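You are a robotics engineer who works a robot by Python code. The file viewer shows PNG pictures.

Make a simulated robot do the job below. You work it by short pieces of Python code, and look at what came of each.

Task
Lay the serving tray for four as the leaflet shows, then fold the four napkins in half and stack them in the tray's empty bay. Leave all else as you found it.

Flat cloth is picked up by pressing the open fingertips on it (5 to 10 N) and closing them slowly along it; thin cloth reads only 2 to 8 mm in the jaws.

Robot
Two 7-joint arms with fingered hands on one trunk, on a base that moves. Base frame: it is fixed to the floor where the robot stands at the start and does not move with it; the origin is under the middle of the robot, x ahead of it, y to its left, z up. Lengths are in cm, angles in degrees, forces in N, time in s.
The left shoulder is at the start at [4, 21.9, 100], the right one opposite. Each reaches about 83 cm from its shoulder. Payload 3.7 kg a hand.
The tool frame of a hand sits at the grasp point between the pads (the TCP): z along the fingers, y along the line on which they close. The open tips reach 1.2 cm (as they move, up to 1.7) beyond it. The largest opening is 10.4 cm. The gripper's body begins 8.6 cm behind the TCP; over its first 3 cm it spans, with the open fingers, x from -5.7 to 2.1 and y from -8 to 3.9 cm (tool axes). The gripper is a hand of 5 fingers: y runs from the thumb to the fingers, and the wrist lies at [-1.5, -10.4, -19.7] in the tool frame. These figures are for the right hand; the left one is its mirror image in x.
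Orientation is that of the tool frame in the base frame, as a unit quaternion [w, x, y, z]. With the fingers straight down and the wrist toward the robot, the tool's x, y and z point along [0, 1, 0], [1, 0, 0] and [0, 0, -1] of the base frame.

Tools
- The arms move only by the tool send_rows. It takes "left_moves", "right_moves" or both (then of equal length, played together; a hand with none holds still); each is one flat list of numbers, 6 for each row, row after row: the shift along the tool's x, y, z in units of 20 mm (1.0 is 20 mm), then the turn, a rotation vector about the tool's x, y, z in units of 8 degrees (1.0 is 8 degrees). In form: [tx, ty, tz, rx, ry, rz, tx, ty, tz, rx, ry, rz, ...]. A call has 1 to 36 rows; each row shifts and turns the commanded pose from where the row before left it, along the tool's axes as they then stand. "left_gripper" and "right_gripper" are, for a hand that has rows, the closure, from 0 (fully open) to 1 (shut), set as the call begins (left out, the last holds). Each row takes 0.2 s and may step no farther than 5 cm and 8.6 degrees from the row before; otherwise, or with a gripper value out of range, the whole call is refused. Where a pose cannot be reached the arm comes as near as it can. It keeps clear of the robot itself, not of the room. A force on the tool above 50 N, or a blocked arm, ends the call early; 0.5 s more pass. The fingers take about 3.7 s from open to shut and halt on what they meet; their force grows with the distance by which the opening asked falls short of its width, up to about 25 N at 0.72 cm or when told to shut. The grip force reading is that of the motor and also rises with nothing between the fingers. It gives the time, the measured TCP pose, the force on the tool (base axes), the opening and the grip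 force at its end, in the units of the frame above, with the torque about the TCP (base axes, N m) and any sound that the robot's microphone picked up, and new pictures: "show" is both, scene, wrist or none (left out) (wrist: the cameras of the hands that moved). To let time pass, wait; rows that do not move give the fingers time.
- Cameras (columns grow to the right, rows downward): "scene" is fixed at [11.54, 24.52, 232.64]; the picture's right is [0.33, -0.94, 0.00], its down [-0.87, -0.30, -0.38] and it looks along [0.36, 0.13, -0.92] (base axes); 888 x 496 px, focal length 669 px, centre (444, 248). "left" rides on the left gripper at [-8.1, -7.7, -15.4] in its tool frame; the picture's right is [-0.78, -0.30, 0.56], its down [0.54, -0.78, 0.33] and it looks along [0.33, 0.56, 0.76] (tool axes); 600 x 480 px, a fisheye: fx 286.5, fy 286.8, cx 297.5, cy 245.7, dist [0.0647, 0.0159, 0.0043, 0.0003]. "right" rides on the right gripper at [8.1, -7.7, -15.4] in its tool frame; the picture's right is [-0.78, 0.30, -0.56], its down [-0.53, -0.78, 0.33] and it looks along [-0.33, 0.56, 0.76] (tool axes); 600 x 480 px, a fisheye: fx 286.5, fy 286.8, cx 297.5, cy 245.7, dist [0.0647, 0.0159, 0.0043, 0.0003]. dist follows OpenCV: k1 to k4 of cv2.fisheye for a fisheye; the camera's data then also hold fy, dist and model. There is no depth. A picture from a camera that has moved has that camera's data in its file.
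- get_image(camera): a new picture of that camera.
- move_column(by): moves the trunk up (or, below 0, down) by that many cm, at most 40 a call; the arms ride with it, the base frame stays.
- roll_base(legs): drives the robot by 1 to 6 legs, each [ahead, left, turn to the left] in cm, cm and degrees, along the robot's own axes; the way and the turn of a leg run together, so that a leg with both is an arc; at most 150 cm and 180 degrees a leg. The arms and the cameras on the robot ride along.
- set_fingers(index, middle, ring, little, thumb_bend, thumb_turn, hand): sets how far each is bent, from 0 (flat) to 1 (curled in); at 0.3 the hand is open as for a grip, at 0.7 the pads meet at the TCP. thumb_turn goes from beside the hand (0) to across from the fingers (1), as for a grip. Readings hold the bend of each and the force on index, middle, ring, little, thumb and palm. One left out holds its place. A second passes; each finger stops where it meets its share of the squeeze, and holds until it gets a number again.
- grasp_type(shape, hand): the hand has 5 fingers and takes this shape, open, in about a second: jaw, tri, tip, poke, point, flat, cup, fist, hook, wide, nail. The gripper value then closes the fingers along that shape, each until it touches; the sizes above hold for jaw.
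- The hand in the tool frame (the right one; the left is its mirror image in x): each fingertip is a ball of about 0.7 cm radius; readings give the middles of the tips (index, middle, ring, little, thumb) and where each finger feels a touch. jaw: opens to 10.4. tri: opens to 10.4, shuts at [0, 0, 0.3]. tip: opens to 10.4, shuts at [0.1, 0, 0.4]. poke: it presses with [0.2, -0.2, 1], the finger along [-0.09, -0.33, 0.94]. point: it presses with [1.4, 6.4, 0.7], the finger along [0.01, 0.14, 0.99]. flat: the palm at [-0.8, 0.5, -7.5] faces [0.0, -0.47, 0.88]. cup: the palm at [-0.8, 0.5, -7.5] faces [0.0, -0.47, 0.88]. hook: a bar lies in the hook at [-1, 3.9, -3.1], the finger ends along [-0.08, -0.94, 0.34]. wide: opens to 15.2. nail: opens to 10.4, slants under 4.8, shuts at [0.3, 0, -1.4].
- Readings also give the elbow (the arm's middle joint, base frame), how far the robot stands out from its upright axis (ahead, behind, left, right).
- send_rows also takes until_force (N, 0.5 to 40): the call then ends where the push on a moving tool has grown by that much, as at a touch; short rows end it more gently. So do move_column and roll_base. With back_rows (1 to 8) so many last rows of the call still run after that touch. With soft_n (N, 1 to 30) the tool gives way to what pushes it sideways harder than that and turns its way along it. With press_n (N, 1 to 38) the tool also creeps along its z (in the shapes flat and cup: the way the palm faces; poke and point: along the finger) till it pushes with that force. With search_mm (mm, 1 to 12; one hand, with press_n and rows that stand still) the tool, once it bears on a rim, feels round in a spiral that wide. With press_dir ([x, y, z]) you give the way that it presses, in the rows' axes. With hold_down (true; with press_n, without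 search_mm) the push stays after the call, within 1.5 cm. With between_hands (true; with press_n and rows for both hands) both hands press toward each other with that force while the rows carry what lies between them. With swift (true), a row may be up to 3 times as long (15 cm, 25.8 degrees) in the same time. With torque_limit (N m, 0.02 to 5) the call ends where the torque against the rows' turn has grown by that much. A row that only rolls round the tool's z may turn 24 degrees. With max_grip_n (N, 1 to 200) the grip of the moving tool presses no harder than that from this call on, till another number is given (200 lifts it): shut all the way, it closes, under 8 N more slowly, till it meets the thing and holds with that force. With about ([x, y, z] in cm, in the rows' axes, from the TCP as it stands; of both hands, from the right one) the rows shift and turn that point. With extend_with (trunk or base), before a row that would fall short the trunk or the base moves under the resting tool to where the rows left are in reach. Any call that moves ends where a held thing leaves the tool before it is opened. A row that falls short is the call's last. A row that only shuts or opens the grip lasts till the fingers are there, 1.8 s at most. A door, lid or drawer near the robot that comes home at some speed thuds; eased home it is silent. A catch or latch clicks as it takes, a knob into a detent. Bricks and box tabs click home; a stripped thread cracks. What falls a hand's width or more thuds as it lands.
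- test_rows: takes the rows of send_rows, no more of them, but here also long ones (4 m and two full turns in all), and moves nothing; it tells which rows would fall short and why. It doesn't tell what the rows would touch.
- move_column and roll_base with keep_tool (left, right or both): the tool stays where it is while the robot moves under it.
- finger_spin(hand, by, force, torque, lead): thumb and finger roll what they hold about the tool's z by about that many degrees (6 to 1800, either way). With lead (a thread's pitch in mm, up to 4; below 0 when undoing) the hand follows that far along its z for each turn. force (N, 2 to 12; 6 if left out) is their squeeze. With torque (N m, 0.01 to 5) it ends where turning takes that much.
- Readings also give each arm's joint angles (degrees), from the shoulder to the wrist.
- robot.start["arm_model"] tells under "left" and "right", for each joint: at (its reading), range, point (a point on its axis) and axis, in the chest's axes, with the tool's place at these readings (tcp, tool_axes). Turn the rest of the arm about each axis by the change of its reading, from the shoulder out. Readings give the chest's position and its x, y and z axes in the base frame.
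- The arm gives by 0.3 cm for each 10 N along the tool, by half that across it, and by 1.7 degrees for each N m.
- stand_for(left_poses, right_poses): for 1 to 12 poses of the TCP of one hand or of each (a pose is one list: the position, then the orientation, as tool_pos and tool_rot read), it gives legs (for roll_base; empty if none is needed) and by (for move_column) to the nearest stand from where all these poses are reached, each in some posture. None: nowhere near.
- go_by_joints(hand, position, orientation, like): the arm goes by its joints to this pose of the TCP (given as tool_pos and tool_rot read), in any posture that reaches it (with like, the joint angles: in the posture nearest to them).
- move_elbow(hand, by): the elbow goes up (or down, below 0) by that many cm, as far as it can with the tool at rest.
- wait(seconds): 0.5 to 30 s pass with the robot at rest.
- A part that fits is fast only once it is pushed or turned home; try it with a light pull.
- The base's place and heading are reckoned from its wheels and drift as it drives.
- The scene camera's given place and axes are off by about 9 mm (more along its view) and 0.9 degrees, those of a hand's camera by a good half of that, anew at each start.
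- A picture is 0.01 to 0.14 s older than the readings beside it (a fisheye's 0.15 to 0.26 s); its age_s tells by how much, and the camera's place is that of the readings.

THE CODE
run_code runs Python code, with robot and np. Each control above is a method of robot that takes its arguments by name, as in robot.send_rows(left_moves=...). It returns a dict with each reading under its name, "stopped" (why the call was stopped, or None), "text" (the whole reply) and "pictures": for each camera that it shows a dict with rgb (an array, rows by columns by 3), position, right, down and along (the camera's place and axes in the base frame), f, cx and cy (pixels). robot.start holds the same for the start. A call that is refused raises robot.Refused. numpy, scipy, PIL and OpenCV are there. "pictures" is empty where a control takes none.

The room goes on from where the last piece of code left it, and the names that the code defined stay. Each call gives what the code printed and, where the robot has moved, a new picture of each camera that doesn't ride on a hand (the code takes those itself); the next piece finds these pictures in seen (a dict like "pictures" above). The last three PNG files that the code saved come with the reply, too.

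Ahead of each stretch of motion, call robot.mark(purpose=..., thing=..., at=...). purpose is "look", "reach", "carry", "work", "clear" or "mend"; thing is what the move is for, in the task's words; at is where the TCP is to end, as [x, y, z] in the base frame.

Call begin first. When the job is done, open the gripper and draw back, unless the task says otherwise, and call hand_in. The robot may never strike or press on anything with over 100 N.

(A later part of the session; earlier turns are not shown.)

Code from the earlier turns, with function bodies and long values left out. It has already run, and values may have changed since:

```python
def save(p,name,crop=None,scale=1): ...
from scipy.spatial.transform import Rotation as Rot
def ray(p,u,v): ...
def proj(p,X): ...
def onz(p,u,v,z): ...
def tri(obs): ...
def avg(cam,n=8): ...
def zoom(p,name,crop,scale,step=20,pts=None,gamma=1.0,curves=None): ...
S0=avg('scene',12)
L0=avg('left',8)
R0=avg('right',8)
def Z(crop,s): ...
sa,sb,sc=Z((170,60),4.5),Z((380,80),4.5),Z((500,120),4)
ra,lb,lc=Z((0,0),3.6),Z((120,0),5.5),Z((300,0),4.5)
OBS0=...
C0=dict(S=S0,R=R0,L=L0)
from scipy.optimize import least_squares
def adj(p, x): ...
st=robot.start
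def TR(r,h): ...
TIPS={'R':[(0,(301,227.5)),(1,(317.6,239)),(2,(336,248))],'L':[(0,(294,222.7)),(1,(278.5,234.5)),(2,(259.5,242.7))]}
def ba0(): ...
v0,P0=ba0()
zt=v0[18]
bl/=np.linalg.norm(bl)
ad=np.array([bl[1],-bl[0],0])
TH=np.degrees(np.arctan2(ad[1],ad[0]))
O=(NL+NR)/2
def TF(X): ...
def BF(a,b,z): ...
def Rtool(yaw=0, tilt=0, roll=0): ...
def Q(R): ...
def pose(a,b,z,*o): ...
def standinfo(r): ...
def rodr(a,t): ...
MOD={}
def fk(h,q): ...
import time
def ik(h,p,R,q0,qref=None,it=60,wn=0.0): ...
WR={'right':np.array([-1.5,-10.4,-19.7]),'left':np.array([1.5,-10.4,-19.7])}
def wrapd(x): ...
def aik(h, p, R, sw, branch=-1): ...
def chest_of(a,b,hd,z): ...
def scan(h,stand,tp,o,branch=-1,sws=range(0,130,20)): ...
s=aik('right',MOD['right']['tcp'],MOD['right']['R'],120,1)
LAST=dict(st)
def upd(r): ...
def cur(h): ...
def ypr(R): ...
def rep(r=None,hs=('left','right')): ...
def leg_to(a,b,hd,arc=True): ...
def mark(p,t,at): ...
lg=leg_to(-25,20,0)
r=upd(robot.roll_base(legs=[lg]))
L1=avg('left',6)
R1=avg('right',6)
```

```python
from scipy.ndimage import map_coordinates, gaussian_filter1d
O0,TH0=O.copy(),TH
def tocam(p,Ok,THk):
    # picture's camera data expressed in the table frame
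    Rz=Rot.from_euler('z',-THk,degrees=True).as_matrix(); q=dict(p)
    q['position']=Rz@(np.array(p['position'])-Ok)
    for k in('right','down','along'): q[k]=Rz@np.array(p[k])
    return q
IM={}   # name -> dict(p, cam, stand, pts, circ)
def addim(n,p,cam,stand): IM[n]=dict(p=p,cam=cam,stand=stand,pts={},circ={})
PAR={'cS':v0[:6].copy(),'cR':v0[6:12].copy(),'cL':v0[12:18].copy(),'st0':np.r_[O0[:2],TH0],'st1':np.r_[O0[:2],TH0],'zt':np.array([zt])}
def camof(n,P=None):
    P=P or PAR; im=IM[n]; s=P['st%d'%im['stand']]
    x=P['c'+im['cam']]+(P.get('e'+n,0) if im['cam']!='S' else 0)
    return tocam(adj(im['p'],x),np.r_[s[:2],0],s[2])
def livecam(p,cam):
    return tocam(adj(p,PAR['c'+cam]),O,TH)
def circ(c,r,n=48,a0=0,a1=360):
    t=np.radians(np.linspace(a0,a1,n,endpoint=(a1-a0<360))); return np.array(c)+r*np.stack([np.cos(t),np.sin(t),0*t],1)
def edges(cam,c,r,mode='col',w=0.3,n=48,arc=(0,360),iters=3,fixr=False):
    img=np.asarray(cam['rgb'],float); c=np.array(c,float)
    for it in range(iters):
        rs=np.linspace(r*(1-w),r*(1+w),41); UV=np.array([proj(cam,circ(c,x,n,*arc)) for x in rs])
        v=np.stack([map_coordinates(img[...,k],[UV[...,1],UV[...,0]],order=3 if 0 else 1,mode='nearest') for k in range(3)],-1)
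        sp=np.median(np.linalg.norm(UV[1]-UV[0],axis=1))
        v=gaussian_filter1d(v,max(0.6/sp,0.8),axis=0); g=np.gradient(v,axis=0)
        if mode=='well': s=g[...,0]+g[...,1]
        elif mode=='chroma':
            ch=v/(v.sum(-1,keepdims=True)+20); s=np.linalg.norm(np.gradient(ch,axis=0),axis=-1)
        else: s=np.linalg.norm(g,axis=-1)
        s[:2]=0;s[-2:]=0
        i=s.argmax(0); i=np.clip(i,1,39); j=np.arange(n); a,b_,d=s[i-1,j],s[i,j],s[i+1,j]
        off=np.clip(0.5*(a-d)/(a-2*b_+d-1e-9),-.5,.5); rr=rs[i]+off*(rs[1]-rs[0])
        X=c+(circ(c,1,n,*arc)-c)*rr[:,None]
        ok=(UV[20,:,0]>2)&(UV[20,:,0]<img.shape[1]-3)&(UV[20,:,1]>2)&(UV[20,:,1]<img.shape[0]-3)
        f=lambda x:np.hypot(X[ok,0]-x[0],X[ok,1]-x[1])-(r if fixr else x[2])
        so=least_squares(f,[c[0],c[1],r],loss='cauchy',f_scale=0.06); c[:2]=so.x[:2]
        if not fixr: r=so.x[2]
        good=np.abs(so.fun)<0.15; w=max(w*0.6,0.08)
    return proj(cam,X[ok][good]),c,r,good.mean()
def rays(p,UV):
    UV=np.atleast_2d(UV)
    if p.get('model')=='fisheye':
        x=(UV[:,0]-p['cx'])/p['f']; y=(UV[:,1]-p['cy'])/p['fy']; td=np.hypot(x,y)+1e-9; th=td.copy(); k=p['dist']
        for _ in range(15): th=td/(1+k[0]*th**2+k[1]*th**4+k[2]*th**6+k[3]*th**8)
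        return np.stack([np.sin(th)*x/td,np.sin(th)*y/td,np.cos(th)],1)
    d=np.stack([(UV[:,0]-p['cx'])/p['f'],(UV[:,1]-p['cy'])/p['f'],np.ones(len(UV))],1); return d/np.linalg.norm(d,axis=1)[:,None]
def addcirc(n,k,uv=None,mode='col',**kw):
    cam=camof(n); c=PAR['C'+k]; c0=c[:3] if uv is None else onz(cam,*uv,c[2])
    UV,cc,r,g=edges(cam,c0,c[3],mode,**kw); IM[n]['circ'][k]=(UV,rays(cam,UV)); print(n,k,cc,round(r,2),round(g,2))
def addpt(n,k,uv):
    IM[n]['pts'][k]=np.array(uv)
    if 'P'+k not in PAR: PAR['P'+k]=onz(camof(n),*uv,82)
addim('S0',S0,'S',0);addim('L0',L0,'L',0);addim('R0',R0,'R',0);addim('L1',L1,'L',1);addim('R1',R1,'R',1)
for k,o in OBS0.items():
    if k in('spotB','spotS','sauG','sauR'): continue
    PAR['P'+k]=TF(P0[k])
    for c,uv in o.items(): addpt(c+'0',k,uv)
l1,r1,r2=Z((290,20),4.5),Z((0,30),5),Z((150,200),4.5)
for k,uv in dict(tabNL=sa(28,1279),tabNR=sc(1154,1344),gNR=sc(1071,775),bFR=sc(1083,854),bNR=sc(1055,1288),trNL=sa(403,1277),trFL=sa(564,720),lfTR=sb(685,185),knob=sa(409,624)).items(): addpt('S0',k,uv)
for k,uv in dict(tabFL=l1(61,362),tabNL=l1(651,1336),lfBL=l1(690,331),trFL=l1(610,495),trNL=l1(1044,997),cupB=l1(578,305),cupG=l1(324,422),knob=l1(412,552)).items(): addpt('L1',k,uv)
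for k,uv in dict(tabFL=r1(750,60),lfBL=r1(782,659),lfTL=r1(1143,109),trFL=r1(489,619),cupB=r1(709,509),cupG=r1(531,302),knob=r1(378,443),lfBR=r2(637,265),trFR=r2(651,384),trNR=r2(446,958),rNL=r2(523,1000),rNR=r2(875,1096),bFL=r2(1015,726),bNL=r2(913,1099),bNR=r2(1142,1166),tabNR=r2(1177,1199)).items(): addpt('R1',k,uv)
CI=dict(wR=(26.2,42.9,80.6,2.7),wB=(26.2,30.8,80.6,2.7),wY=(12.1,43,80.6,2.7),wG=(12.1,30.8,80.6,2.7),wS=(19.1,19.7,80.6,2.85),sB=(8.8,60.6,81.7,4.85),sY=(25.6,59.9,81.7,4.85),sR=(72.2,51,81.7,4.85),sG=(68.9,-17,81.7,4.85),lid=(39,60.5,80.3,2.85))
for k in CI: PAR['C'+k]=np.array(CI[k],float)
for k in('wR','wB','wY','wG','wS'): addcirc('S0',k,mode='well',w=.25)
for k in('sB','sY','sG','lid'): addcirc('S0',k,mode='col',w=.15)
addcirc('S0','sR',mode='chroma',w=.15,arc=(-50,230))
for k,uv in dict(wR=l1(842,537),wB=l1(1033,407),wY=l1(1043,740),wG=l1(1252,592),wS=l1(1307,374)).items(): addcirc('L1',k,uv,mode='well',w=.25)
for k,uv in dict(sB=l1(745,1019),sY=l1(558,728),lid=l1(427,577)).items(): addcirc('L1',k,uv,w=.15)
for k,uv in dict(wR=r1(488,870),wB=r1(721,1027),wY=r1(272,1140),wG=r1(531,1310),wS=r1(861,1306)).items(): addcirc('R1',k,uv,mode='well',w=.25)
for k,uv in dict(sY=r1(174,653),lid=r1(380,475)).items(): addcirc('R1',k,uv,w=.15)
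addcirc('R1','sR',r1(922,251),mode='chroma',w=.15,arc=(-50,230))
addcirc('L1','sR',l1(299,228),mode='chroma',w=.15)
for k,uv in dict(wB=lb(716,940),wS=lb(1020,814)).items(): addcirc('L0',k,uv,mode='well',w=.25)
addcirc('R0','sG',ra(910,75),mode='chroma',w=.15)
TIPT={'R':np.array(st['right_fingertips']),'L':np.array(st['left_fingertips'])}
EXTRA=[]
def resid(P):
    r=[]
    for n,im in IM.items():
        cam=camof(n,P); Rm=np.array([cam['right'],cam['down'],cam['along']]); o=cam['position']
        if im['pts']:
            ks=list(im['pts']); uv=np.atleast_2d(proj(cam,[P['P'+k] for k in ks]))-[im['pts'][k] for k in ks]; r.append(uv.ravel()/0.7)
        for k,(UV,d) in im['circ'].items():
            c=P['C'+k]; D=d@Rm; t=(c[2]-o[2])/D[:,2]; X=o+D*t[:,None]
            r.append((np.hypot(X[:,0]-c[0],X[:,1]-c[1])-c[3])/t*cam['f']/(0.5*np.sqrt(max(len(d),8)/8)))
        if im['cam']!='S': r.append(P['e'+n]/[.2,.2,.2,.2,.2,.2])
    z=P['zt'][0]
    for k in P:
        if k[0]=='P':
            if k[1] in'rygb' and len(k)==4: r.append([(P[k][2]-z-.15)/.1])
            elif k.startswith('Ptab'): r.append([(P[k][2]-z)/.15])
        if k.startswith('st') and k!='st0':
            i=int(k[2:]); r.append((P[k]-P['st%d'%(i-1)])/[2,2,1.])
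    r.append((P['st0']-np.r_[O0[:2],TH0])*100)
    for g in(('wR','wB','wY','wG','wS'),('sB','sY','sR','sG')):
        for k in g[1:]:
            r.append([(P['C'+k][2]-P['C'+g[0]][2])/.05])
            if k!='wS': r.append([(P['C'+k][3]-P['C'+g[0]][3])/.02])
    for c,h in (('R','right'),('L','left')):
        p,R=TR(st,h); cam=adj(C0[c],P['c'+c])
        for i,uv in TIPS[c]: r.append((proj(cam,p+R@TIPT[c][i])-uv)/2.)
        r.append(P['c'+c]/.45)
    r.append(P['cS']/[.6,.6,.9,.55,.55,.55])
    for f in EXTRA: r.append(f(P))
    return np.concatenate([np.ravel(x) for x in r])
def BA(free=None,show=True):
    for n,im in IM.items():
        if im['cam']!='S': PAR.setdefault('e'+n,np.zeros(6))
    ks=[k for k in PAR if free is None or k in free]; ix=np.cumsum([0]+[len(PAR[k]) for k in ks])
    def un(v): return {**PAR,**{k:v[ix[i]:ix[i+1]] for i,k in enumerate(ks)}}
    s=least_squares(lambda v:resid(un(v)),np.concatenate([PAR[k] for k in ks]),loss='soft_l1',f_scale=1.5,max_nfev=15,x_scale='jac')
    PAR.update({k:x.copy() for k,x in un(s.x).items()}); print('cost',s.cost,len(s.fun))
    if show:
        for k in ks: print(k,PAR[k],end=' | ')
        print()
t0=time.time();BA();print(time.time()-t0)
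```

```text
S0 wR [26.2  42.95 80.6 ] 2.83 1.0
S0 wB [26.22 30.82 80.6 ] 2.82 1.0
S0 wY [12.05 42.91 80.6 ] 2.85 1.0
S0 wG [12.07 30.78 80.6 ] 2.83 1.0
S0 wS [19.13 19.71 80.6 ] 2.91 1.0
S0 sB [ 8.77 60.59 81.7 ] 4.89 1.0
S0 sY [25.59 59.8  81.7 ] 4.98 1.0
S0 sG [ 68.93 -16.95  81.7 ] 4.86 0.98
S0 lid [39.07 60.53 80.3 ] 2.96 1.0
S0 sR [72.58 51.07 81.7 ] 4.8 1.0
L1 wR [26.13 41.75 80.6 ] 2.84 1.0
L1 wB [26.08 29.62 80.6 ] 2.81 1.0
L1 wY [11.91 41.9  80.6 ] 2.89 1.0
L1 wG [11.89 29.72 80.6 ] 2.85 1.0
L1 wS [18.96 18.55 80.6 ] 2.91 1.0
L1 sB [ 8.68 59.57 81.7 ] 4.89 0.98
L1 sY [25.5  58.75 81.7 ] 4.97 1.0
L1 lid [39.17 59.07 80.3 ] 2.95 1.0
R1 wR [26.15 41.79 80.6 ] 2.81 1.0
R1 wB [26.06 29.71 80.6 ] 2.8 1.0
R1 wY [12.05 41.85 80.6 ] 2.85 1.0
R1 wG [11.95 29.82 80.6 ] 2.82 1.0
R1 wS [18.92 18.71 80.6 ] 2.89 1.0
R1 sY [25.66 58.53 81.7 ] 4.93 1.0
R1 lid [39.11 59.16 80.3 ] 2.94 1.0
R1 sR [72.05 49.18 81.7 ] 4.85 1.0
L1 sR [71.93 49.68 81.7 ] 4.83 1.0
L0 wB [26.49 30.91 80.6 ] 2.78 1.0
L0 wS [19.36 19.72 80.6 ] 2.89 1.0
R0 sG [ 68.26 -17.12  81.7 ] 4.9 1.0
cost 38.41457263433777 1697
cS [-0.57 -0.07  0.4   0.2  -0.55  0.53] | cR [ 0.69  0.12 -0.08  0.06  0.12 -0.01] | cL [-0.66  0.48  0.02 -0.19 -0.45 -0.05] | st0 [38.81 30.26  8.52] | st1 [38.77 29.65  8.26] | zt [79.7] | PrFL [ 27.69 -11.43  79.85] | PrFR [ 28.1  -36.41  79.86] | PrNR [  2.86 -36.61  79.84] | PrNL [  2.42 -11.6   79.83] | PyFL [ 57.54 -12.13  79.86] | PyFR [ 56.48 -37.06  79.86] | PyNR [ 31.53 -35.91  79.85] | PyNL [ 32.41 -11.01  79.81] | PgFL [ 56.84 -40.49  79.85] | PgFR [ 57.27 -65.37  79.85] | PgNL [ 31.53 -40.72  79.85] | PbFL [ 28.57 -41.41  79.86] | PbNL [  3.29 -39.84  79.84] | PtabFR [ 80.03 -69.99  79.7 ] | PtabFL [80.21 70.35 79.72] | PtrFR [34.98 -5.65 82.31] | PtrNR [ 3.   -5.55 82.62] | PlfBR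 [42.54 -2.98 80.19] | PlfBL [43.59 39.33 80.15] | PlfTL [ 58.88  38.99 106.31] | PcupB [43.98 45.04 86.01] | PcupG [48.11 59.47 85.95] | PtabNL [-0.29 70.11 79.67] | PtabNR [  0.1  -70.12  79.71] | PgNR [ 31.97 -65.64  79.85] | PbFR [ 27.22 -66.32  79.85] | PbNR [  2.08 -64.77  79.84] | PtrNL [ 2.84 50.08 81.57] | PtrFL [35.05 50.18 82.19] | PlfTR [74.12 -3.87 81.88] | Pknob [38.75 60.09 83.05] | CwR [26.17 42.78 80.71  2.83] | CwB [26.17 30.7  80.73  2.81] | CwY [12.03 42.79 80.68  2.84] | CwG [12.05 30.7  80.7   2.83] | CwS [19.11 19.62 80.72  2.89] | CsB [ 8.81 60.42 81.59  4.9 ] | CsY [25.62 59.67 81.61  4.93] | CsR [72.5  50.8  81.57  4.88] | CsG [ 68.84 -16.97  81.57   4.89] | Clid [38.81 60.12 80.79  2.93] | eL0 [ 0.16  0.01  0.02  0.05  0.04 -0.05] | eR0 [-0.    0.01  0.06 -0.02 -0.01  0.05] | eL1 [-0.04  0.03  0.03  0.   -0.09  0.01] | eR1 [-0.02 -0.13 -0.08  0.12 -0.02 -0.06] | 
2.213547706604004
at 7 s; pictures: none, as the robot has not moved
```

```python
from scipy.spatial.transform import Slerp
STAND=1
def setstand(k):
    global O,TH,ad,bl,STAND
    s=PAR['st%d'%k];STAND=k;O=np.r_[s[:2],0];TH=s[2];ad=np.array([np.cos(np.radians(TH)),np.sin(np.radians(TH)),0]);bl=np.array([-ad[1],ad[0],0])
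setstand(1)
def W(a,b,z,*o): return (BF(a,b,z),Rtool(*o))
def dense(wps,blend):
    # polyline in position+rotation with rounded corners
    def mix(A,B,t): return (A[0]+(B[0]-A[0])*t, A[1]@Rot.from_rotvec(t*Rot.from_matrix(A[1].T@B[1]).as_rotvec()).as_matrix())
    out=[wps[0]];prev=wps[0]
    for i in range(1,len(wps)):
        if i<len(wps)-1:
            bi=blend[i-1] if hasattr(blend,'__len__') else blend
            l0=np.linalg.norm(wps[i][0]-wps[i-1][0])+1e-6;l1=np.linalg.norm(wps[i+1][0]-wps[i][0])+1e-6
            A=mix(wps[i],wps[i-1],min(bi/l0,0.5 if i>1 else 0.9));B=mix(wps[i],wps[i+1],min(bi/l1,0.5 if i<len(wps)-2 else 0.9))
            out+=[mix(prev,A,t) for t in np.linspace(0,1,21)[1:]]
            out+=[mix(mix(A,wps[i],t),mix(wps[i],B,t),t) for t in np.linspace(0,1,13)[1:]];prev=B
        else: out+=[mix(prev,wps[i],t) for t in np.linspace(0,1,21)[1:]]
    return out
def plan(h,wps,v=4.0,w=7.0,blend=5,n=None,start=None,acc=1.5):
    D=dense([start or cur(h)]+list(wps),blend)
    P=np.array([d[0] for d in D]);Rs=Rot.from_matrix([d[1] for d in D])
    ds=np.maximum(np.linalg.norm(np.diff(P,axis=0),axis=1),np.degrees((Rs[:-1].inv()*Rs[1:]).magnitude())*v/w)+1e-7
    s=np.r_[0,np.cumsum(ds)];L=s[-1]
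    def prof(n): k=np.arange(n); return np.minimum(np.minimum((k+.7)*acc,(n-k-.3)*acc),v)
    if n is None:
        n=1
        while prof(n).sum()<L: n+=1
    u=np.r_[0,np.cumsum(prof(n))];u=np.clip(u/u[-1]*L,0,L)
    return list(zip(np.stack([np.interp(u,s,P[:,k]) for k in range(3)],1),Slerp(s,Rs)(u).as_matrix()))
def rows(ps):
    out=[]
    for (p,R),(p2,R2) in zip(ps[:-1],ps[1:]): out+=list(R.T@(p2-p)/2)+list(np.degrees(Rot.from_matrix(R.T@R2).as_rotvec())/8)
    return [float(x) for x in out]
def go(left=None,right=None,lg=None,rg=None,v=4.0,w=7.0,blend=5,test=True,dry=False,pad=0,n=None,quiet=False,acc=1.5,**kw):
    H={h:x for h,x in(('left',left),('right',right)) if x is not None}
    n=n or max(len(plan(h,x,v,w,blend,acc=acc))-1 for h,x in H.items())
    RW={h+'_moves':rows(plan(h,x,v,w,blend,n,acc=acc))+[0.]*6*pad for h,x in H.items()}
    n+=pad
    if test or dry:
        t=robot.test_rows(**{k:x[:216] for k,x in RW.items()})['text']
        if dry: print(n,t.split('\n')[0:2] if 'short' in t else t.split('\n')[0]); return
        if 'short' in t: print('NOT RUN',t); raise RuntimeError('short')
    for i in range(0,n,36):
        a={k:x[i*6:(i+36)*6] for k,x in RW.items()}
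        if lg is not None: a['left_gripper']=lg
        if rg is not None: a['right_gripper']=rg
        r=upd(robot.send_rows(**a,**kw))
        if r['stopped']: break
    if not quiet: rep(r,list(H))
    return r
def still(h,n,g=None,quiet=False,**kw):
    a={h+'_moves':[0.]*6*n}
    if g is not None: a[h+'_gripper']=g
    r=upd(robot.send_rows(**a,**kw))
    if not quiet: rep(r,[h])
    return r
def look(h,n=4):
    p=avg(h,n); return p
def tipsT(h):
    p,R=cur(h); return np.array([TF(x) for x in p+np.array(LAST[h+'_fingertips'])@R.T])
go(left=[W(8.8,60.3,90)],dry=True)
mark('reach','blue saucer',(8.8,60.3,81))
r=upd(robot.grasp_type(shape='wide',hand='left'));print(r['left_fingertips'],r['left_opening'])
r=go(left=[W(8.8,60.3,88.5)],lg=0.2);print(r['left_fingertips'])
L2=look('left');ST2=dict(LAST);cam=livecam(L2,'L')
zoom(L2,'a.png',(0,0,600,480),2,step=0,curves=[proj(cam,circ(PAR['C'+k][:3],PAR['C'+k][3])) for k in CI],pts=proj(cam,tipsT('left')))
```

```text
11 every row is in reach
[[-0.61, 8.14, -1.22], [1.06, 8.23, -1.19], [2.78, 7.91, -1.33], [4.52, 7.34, -3.35], [-0.02, -8.4, -1.46]] 15.01
t 11.3 stopped None base [10.92, 45.62, 8.5] chest [-25.11  20.2  121.67] []
  left [ 8.75 60.25 88.66] [-0.23 -0.26 -0.23] F [0.0, 0.0, -0.1] open 12.0 gf 0.2 ff [0.0, 0.0, 0.0, 0.1, 0.0, 0.0] q [85.3, 100.5, -115.7, 127.2, 41.1, -36.7, 50.0] elb [-25.47  73.49 121.21]
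[[-0.61, 6.74, -0.19], [1.1, 6.73, -0.03], [2.79, 6.85, -0.52], [4.39, 6.44, -2.48], [0.0, -6.8, -0.32]]
at 11 s; pictures: scene, a.png
```

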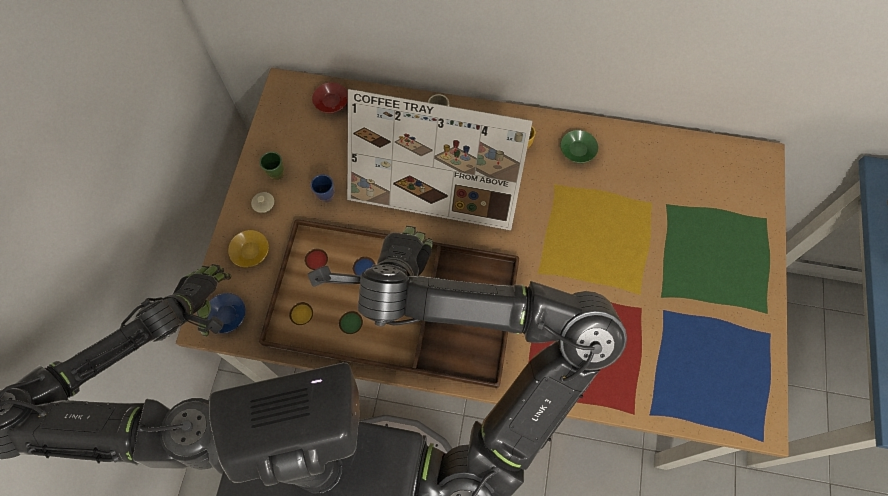

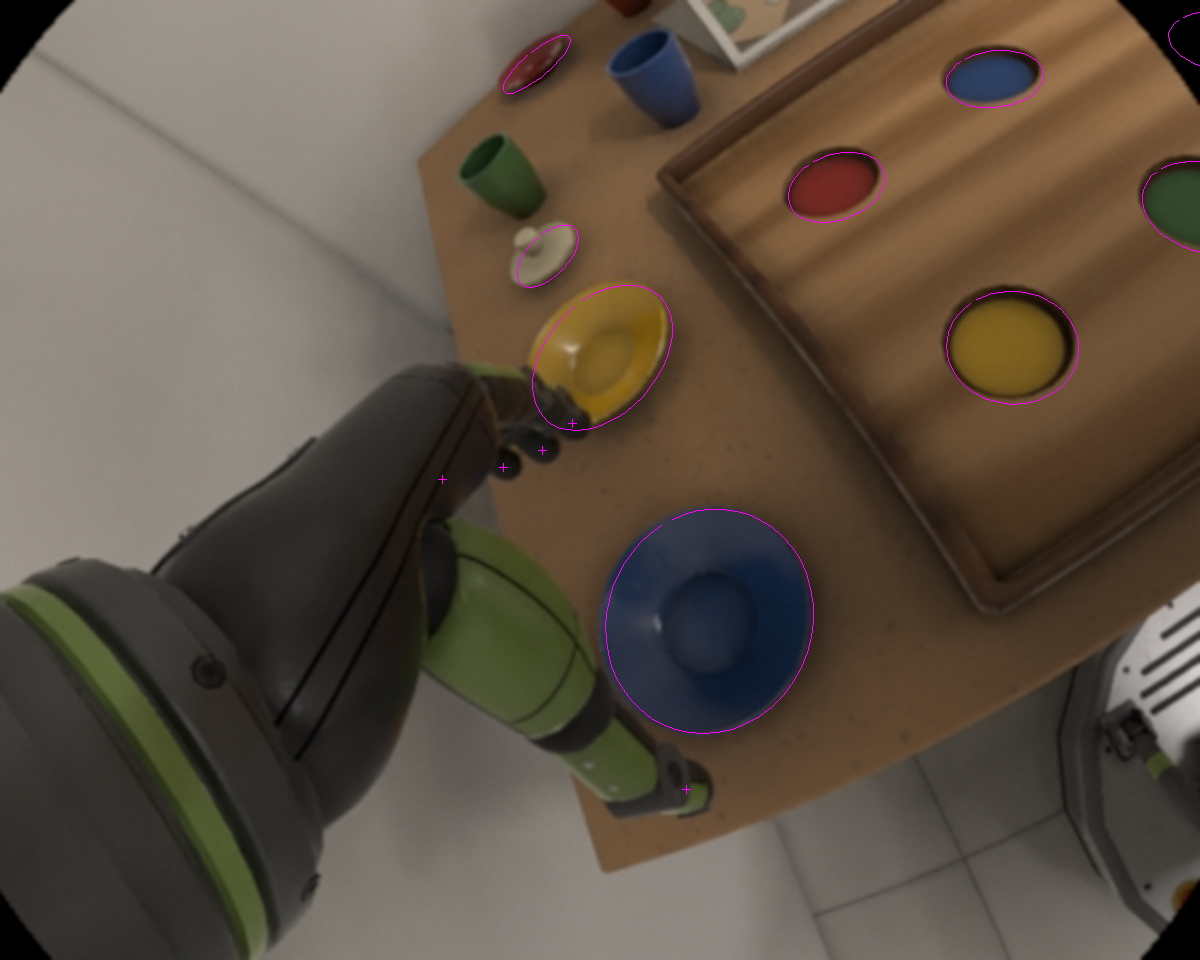

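```python
addim('L2',L2,'L',1)
for k in('wR','wB','wY'): addcirc('L2',k,mode='well',w=.2)
addcirc('L2','sB',w=.1);addcirc('L2','sY',w=.1,arc=(-180,130))
BA(show=False);setstand(1)
for k in ['zt','cL','eL2','st1','CsB','CsY','CwB','CwY']: print(k,PAR[k])
def seeC(h,p,c,r,mode='col',**kw):
    cam=livecam(p,h[0].upper()); UV,cc,rr,g=edges(cam,c,r,mode,**kw); print('seen',cc,round(rr,2),round(g,2)); return cc,rr,UV
c,_,_=seeC('left',L2,PAR['CsB'][:3],4.9,w=.1)
```

```text
L2 wR [26.77 42.75 80.71] 2.88 1.0
L2 wB [26.75 30.49 80.73] 2.86 1.0
L2 wY [12.36 42.75 80.68] 2.89 1.0
L2 sB [ 8.95 60.64 81.59] 5.02 0.83
L2 sY [26.21 60.02 81.61] 5.13 0.85
cost 50.5715428321028 1928
zt [80.18]
cL [-0.69  0.53 -0.13 -0.07 -0.32  0.01]
eL2 [ 0.13  0.04  0.08 -0.03  0.33  0.15]
st1 [38.71 29.69  8.26]
CsB [ 8.61 60.18 82.08  4.88]
CsY [25.33 59.43 82.1   4.93]
CwB [25.87 30.59 81.2   2.8 ]
CwY [11.85 42.67 81.15  2.83]
seen [ 8.77 60.39 82.08] 4.93 0.85
at 11 s; pictures: none, as the robot has not moved
```

```python
r=go(left=[W(8.75,60.25,81.75)],v=2.5,until_force=6)
r=still('left',4,g=0.6,max_grip_n=7);print(r['text'])
L3=look('left');cam=livecam(L3,'L')
c,rr,UV=seeC('left',L3,PAR['CsB'][:3],4.9,w=.1,arc=(-170,20))
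zoom(L3,'a.png',(200,140,480,440),4,step=0,curves=[proj(cam,circ(c,rr))],pts=proj(cam,tipsT('left')),gamma=.7)
```

```text
t 14.6 stopped None base [10.92, 45.62, 8.5] chest [-25.08  20.11 121.67] []
  left [ 8.77 60.23 81.82] [0.18 0.17 0.15] F [-0.2, -0.6, 2.0] open 12.0 gf 0.0 ff [0.0, 0.0, 1.7, 0.0, 0.1, 0.0] q [81.2, 91.7, -126.4, 119.8, 15.4, -29.6, 75.3] elb [-20.85  73.65 120.49]
t 17.3 stopped None base [10.92, 45.62, 8.5] chest [-25.05  20.1  121.67] []
  left [ 8.84 60.2  81.93] [0.18 0.42 0.21] F [2.2, 0.3, 4.3] open 6.12 gf 0.1 ff [1.6, 4.2, 2.5, 0.1, 0.0, 0.0] q [81.2, 91.8, -126.3, 119.9, 15.0, -29.6, 75.6] elb [-20.85  73.65 120.49]
time: 17.3
left_tool_pos: [38.81, 90.54, 81.93]
left_tool_rot: [0.001, 0.653, 0.757, 0.004]
left_wrist_force: [2.2, 0.3, 4.3]
left_mean force: [1.61, -0.02, 3.89]
left_torque: [0.05, -0.14, -0.03]
left_opening: 6.12
left_grasp_force: 0.1
left_shape: wide
left_bend: [0.47, 0.48, 0.47, 0.47, 0.45, 1.0]
left_finger forces: [1.6, 4.2, 2.5, 0.1, 0.0, 0.0]
left_fingertips: [[-0.55, 3.78, 0.35], [1.13, 3.55, 0.39], [2.72, 3.83, -0.07], [4.32, 3.95, -1.21], [-0.07, -3.81, 0.23]]
left_touch: [[-0.88, 3.51, 0.76], [0.83, 3.52, 1.24], [3.04, 3.88, 0.59], -, -]
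left_joint angles: [81.2, 91.8, -126.3, 119.9, 15.0, -29.6, 75.6]
left_elbow: [7.5, 99.58, 120.49]
right_tool_pos: [47.04, 46.63, 124.38]
right_tool_rot: [0.001, 0.654, 0.756, -0.003]
right_wrist_force: [0.1, 0.0, -0.2]
right_mean force: [0.01, -0.03, -0.08]
right_torque: [-0.01, 0.0, -0.01]
right_opening: 10.36
right_grasp_force: 0.1
right_shape: jaw
right_bend: [0.3, 0.3, 0.3, 0.3, 0.3, 0.97]
right_finger forces: [0.1, 0.0, 0.0, 0.0, 0.1, 0.0]
right_fingertips: [[0.62, 5.77, 0.34], [-1.08, 5.91, 0.42], [-2.77, 5.85, -0.03], [-4.26, 5.63, -1.86], [-0.1, -5.95, 0.11]]
right_joint angles: [128.9, 28.0, -81.7, 118.2, -84.1, 97.5, -89.4]
right_elbow: [42.09, 15.01, 140.1]
left joints allow a turn about the tool's z of: [10.0, -120.0]
trunk travel left (down, up): [-45.7, 1.5]
robot x, y, heading: [10.92, 45.62, 8.5]
stands out: [43.0, 30.0, 60.0, 41.0]
chest position: [11.03, 45.99, 121.67]
chest axes: [[0.9893, 0.1457, -0.0011], [-0.1457, 0.9893, -0.0012], [0.0009, 0.0014, 1.0]]
seen [ 8.82 59.43 82.08] 4.43 0.65
at 17 s; pictures: scene, a.png
```

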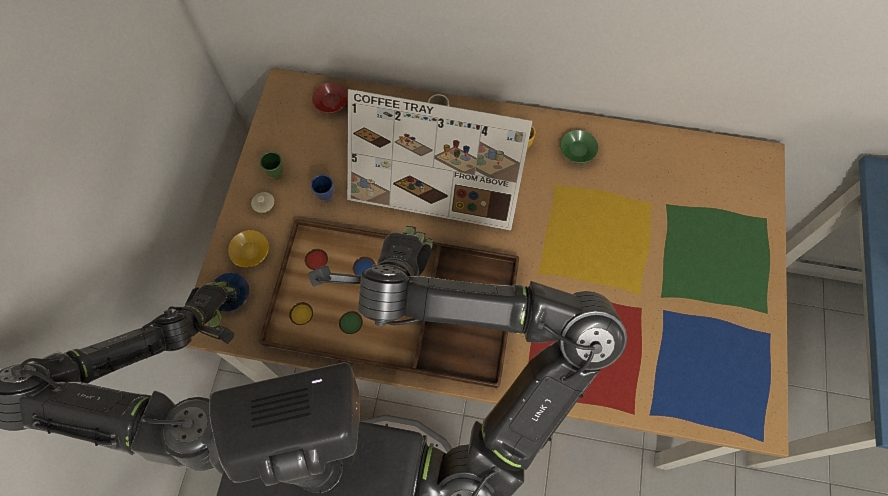

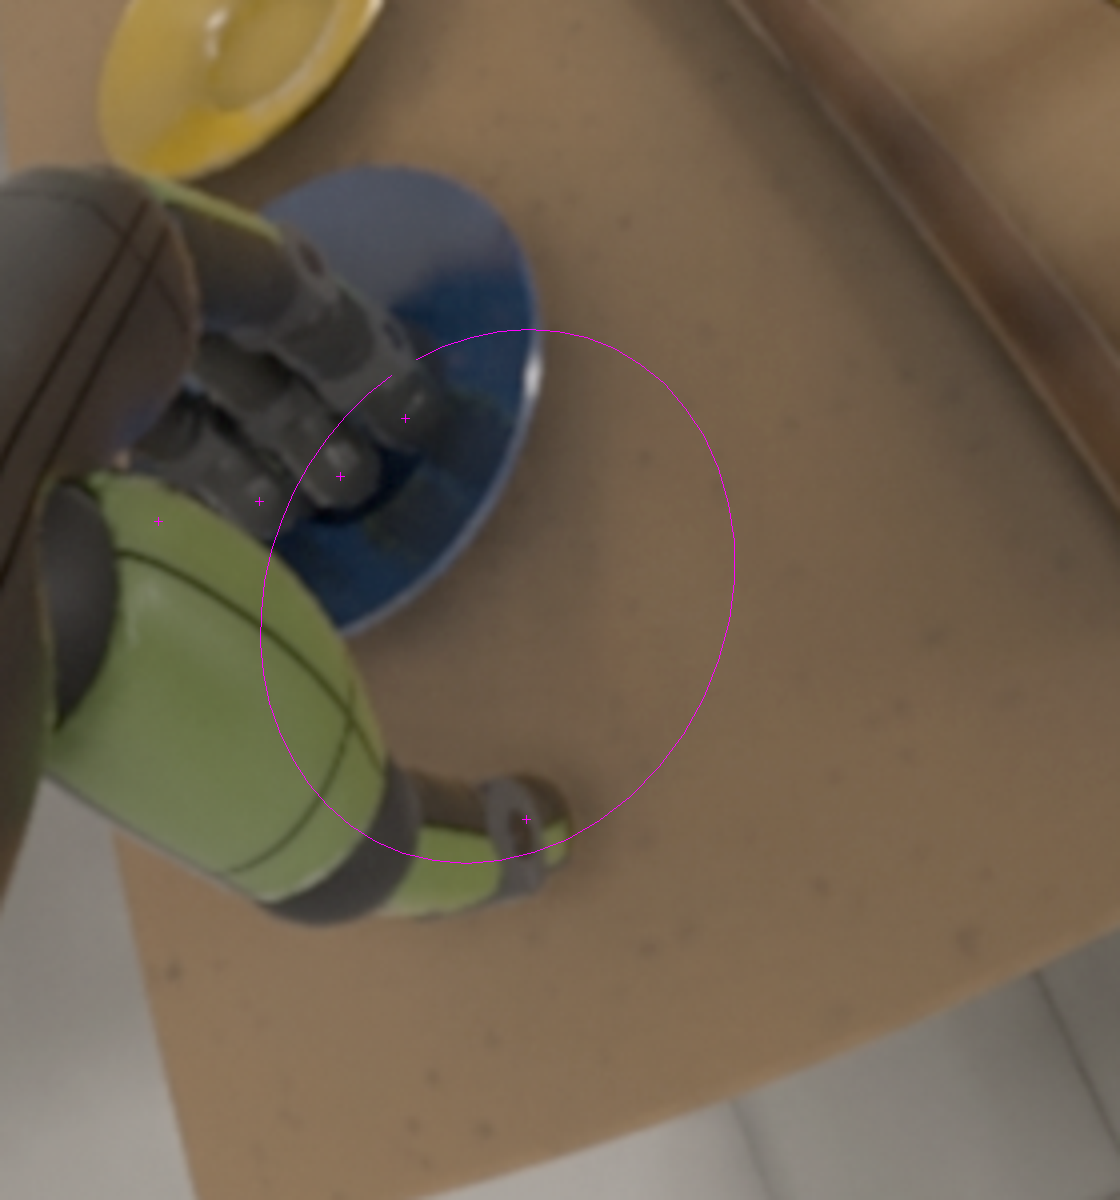

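```python
S3=avg('scene',6);Sc=camof('S0')
zoom(S3,'a.png',(170,210,300,360),8,gamma=.7,pts=proj(Sc,tipsT('left')),curves=[proj(Sc,circ(PAR['C'+k][:3],PAR['C'+k][3])) for k in('sB','sY')])
cam=livecam(L3,'L'); zz=Z((200,140),4)
uvs=[zz(*x) for x in((270,208),(330,174),(400,166),(470,190),(520,250),(540,330),(533,420),(505,495),(455,562),(400,607),(345,634))]
for z in(81.5,82,82.5):
    X=np.array([onz(cam,*uv,z) for uv in uvs]); so=least_squares(lambda x:np.hypot(X[:,0]-x[0],X[:,1]-x[1])-x[2],[14,61,5]);print(z,so.x,so.fun.std())
print(tipsT('left'))
zoom(L3,'b.png',(0,0,600,480),2,step=0,curves=[proj(cam,circ(PAR['C'+k][:3],PAR['C'+k][3])) for k in CI],gamma=.7)
R3=avg('right',4);zoom(R3,'c.png',(0,80,150,300),6,gamma=.6)
```

```text
81.5 [14.55 61.47  5.17] 0.060068148938295464
82 [14.12 61.2   5.01] 0.058185119685660064
82.5 [13.69 60.93  4.85] 0.05630209043302601
[[12.62 59.67 81.61]
 [12.39 61.35 81.57]
 [12.66 62.93 82.04]
 [12.76 64.53 83.19]
 [ 5.03 60.12 81.67]]
at 17 s; pictures: a.png, b.png, c.png
```

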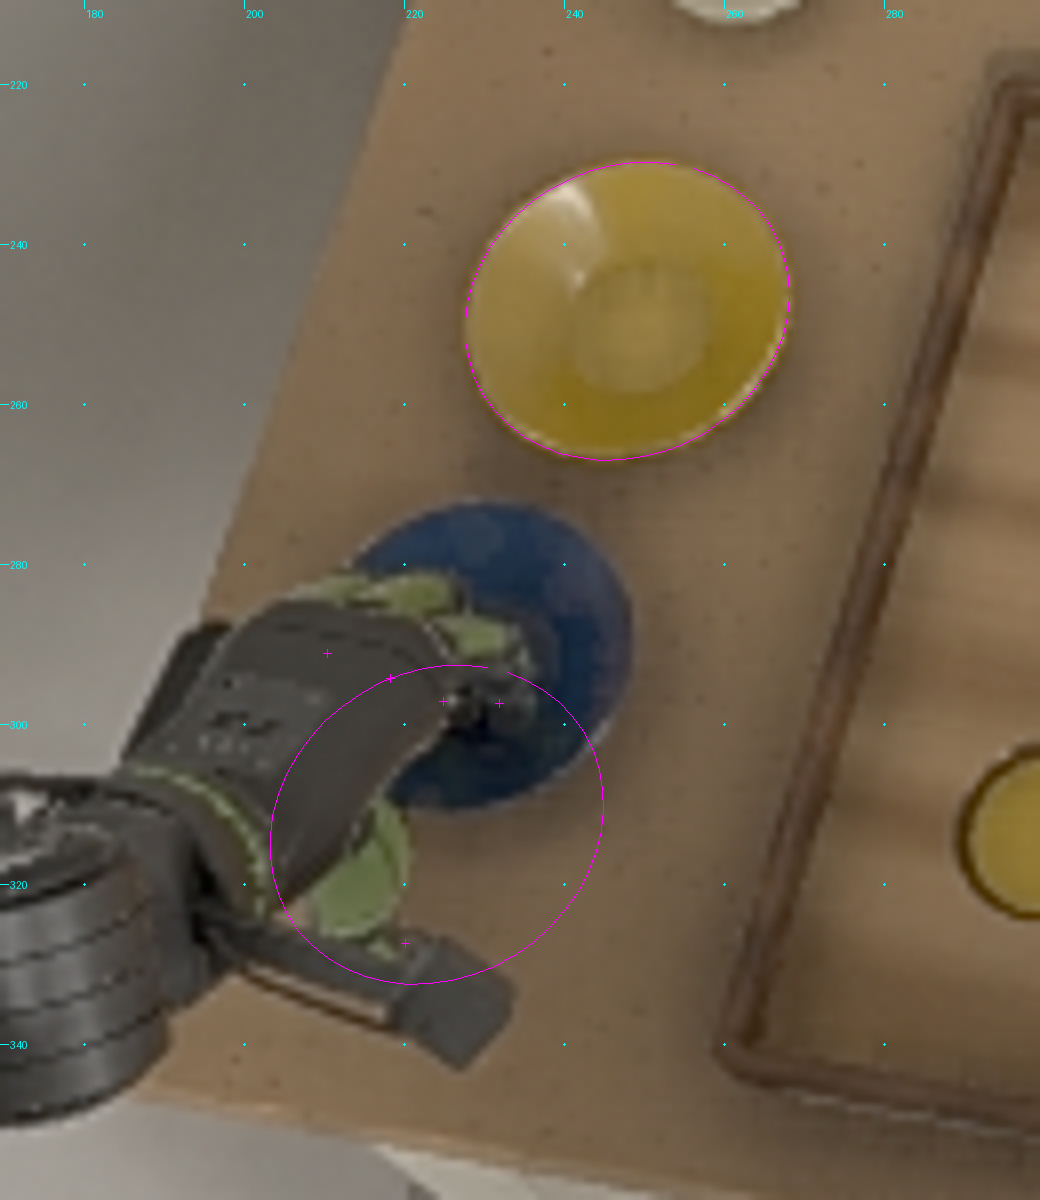

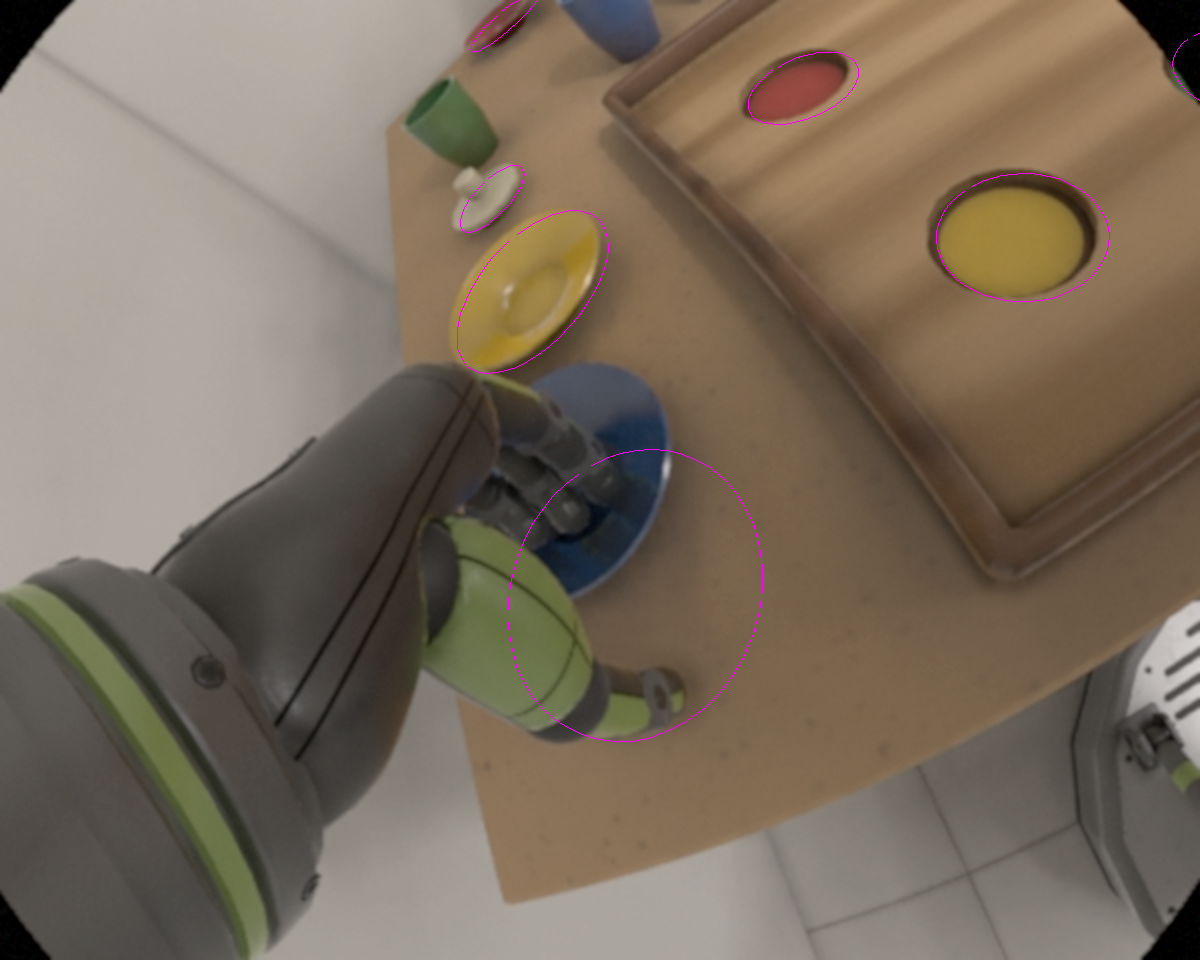

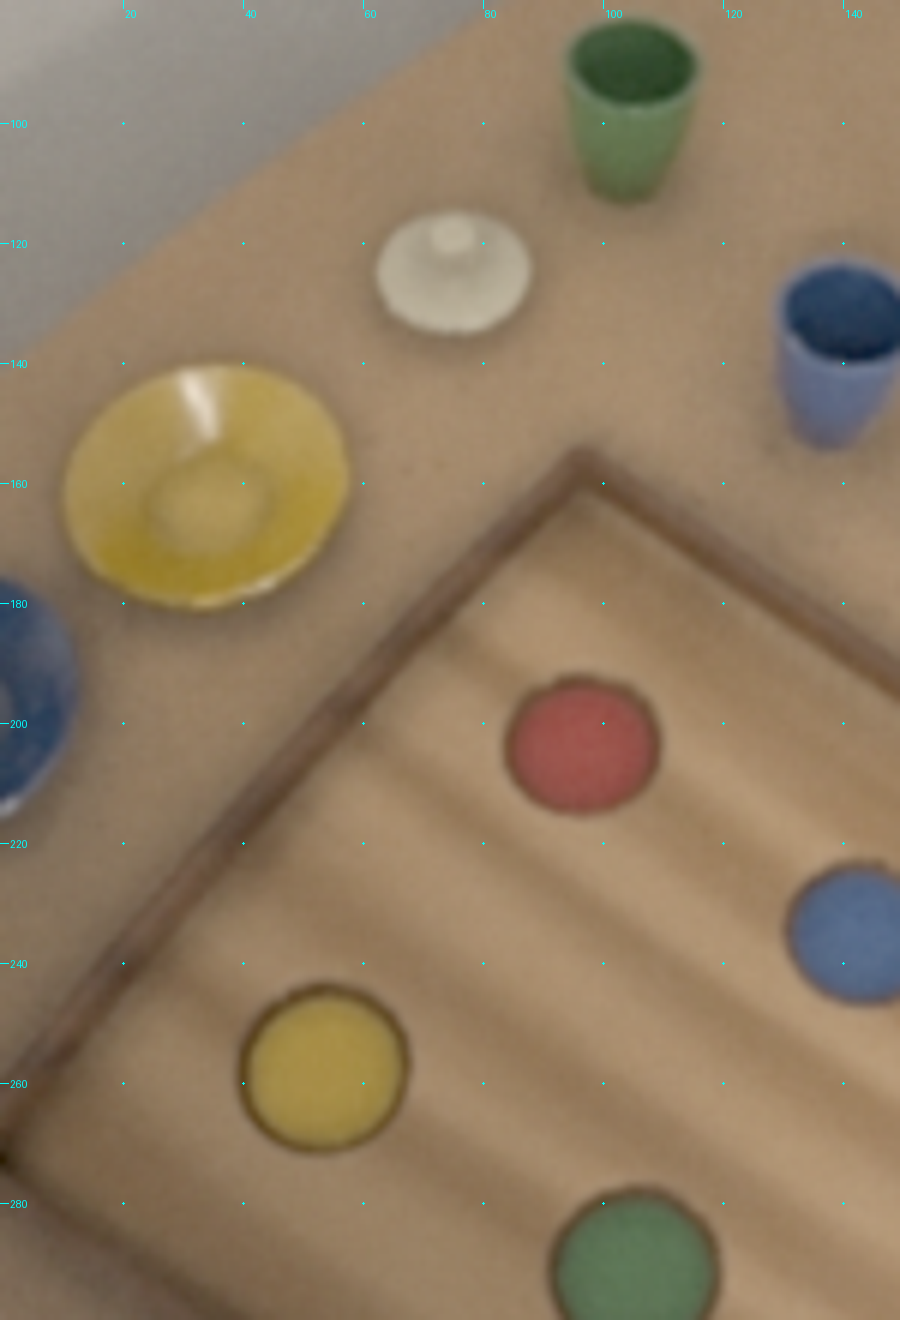

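```python
mark('mend','blue saucer',(13.9,61.1,81.8))
r=go(left=[W(8.85,60.2,86.5),W(13.9,61.0,86.5,30)],lg=0.2,blend=2.5,v=3,pad=2)
L4=look('left');cam=livecam(L4,'L')
c,rr,UV=seeC('left',L4,(13.9,61.1,82.1),4.9,w=.15,arc=(-150,60))
zoom(L4,'a.png',(0,0,600,480),2,step=0,curves=[proj(cam,circ(c,rr))]+[proj(cam,circ(PAR['C'+k][:3],PAR['C'+k][3])) for k in CI if k!='sB'],pts=proj(cam,tipsT('left')),gamma=.7)
```

```text
t 19.3 stopped None base [10.92, 45.62, 8.5] chest [-25.03  20.14 122.04] []
  left [13.86 61.01 86.24] [30.3  -0.16 -0.2 ] F [-0.2, -0.1, 0.2] open 12.21 gf 0.0 ff [0.0, 0.1, 0.1, 0.0, 0.0, 0.0] q [84.2, 83.0, -118.3, 121.4, 27.2, -58.2, 96.1] elb [-15.88  73.12 120.6 ]
seen [14.   61.18 82.1 ] 4.93 1.0
at 19 s; pictures: scene, a.png
```

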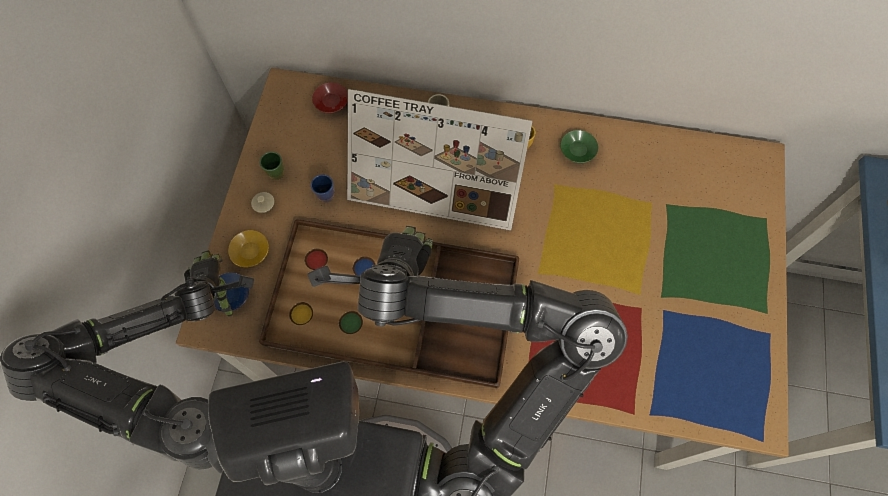

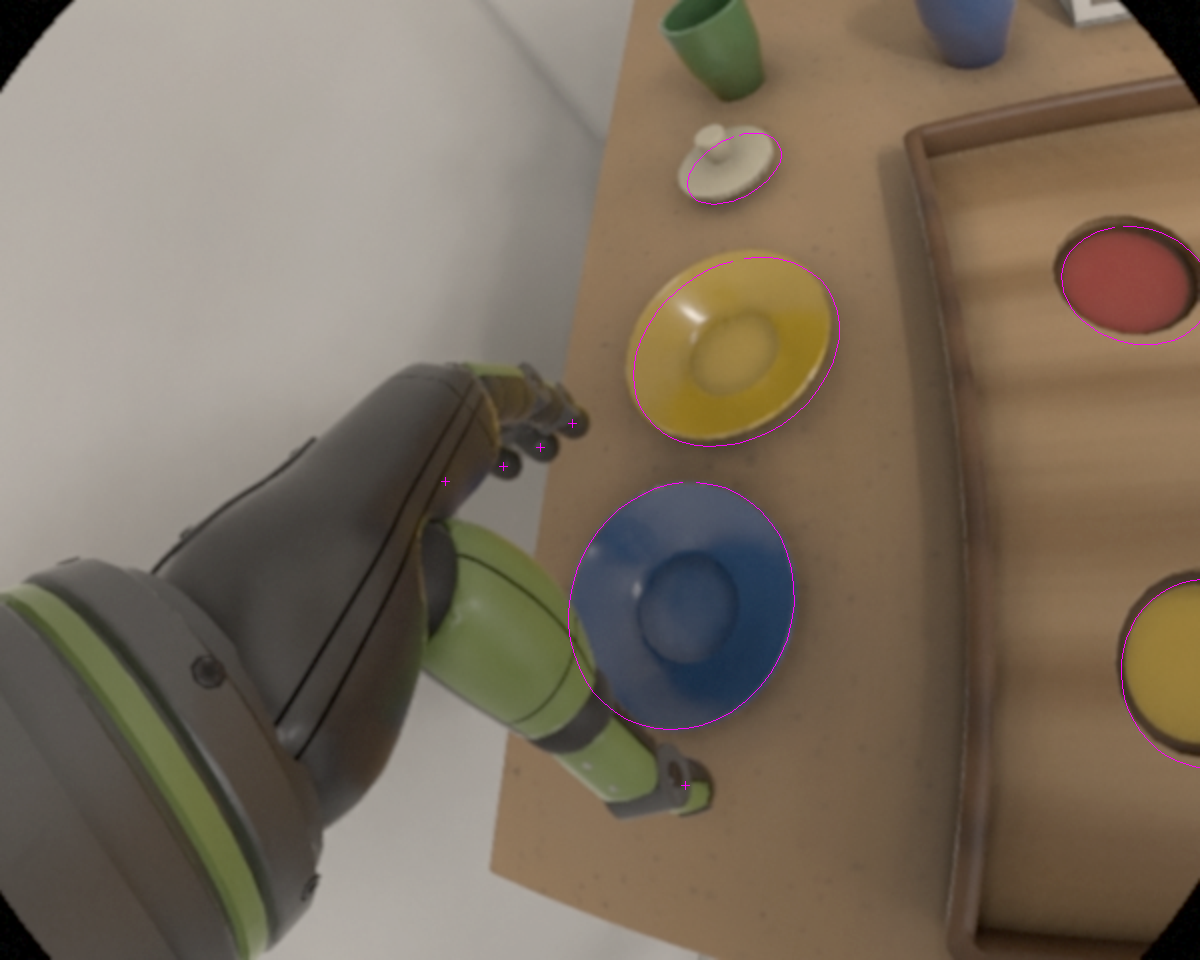

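```python
addim('L3',L3,'L',1);addim('L4',L4,'L',1);PAR['CsB2']=np.array([14,61.1,82.1,4.9])
for k in('wR','wY'): addcirc('L3',k,mode='well',w=.25)
addcirc('L3','sY',w=.15,arc=(-150,110));addcirc('L3','sB2',w=.1,arc=(-170,-10))
addcirc('L4','wR',mode='well',w=.25,arc=(-30,200));addcirc('L4','sY',w=.15);addcirc('L4','sB2',w=.1,arc=(-150,60))
EXTRA.append(lambda P:[(P['CsB2'][2]-P['CsB'][2])/.03,(P['CsB2'][3]-P['CsB'][3])/.02])
BA(show=False);setstand(1)
for k in ['zt','cL','eL1','eL2','eL3','eL4','st1','CsB2','CsY','CwB','CwY']: print(k,PAR[k])
def pickC(h,p,c,r,**kw):
    # circle of known radius: solve its height too
    cam=livecam(p,h[0].upper()); mode=kw.pop('mode','col'); UV,cc,rr,g=edges(cam,c,r,mode,**kw)
    o=cam['position']; c2=o+(cc-o)*r/rr; print('seen',cc,round(rr,2),round(g,2),'by size',c2); return cc,c2,cam
c,c2,cam=pickC('left',L4,PAR['CsB2'][:3],PAR['CsB2'][3],w=.15,arc=(-150,60))
```

```text
L3 wR [26.6  42.75 81.19] 2.88 1.0
L3 wY [12.24 42.8  81.15] 2.88 1.0
L3 sY [26.11 59.86 82.1 ] 5.06 0.88
L3 sB2 [14.2  61.23 82.1 ] 4.93 1.0
L4 wR [26.42 42.75 81.19] 2.9 1.0
L4 sY [25.82 59.87 82.1 ] 5.04 1.0
L4 sB2 [14.   61.18 82.1 ] 4.93 1.0
cost 82.46510080837675 2272
zt [80.37]
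cL [-0.72  0.49 -0.25 -0.22 -0.2   0.1 ]
eL1 [-0.06 -0.06  0.01  0.08 -0.26 -0.11]
eL2 [0.   0.03 0.07 0.04 0.21 0.06]
eL3 [ 0.19  0.03 -0.05 -0.12  0.14 -0.03]
eL4 [ 0.1   0.1   0.07 -0.19  0.13  0.35]
st1 [38.8  29.87  8.28]
CsB2 [13.67 60.72 82.28  4.85]
CsY [25.21 59.32 82.31  4.92]
CwB [25.73 30.54 81.42  2.79]
CwY [11.73 42.58 81.38  2.83]
seen [13.84 60.87 82.28] 4.9 1.0 by size [13.81 60.76 82.5 ]
at 19 s; pictures: none, as the robot has not moved
```

```python
r=go(left=[W(13.9,60.75,82.15,30)],v=2,until_force=4)
L5=look('left');c,c2,cam=pickC('left',L5,PAR['CsB2'][:3],4.88,w=.15,arc=(-120,40))
ok=np.linalg.norm(c[:2]-[13.85,60.85])<0.6 and max(LAST['left_finger forces'])<0.5
if ok:
    r=still('left',4,g=0.5,max_grip_n=7);print(r['left_fingertips'],r.get('left_touch'))
    L5=look('left');c,c2,cam=pickC('left',L5,PAR['CsB2'][:3],4.88,w=.15,arc=(-120,40))
zoom(L5,'a.png',(200,140,480,440),4,step=0,curves=[proj(cam,circ(c,4.88))],pts=proj(cam,tipsT('left')),gamma=.7)
```

```text
t 21.3 stopped None base [10.92, 45.62, 8.5] chest [-25.1   19.97 122.03] []
  left [13.89 60.75 82.16] [29.77 -0.31  0.11] F [-0.1, 0.3, 0.2] open 12.21 gf 0.0 ff [0.0, 0.0, 0.0, 0.1, 0.0, 0.0] q [78.2, 78.4, -119.6, 116.4, 20.9, -54.9, 102.9] elb [-13.71  72.46 119.51]
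seen [13.83 60.67 82.28] 4.75 1.0 by size [13.91 60.96 81.85]
t 23.1 stopped None base [10.92, 45.62, 8.5] chest [-25.11  19.97 122.04] []
  left [13.91 60.76 82.2 ] [29.77 -0.15  0.05] F [0.0, 0.3, 0.4] open 8.71 gf 7.1 ff [5.1, 1.5, 0.9, 0.0, 7.5, 0.0] q [78.3, 78.4, -119.6, 116.4, 21.0, -54.9, 102.8] elb [-13.71  72.46 119.51]
[[-0.6, 5.21, 0.44], [1.07, 4.89, 0.44], [2.8, 4.72, 0.01], [4.29, 4.56, -1.41], [0.1, -5.39, 0.3]] [[-0.57, 4.7, -0.29], [1.03, 4.64, -0.29], [2.45, 4.38, -0.34], None, [0.0, -4.8, 0.04]]
seen [13.82 61.09 82.28] 4.93 0.92 by size [13.79 60.98 82.44]
at 23 s; pictures: scene, a.png
```

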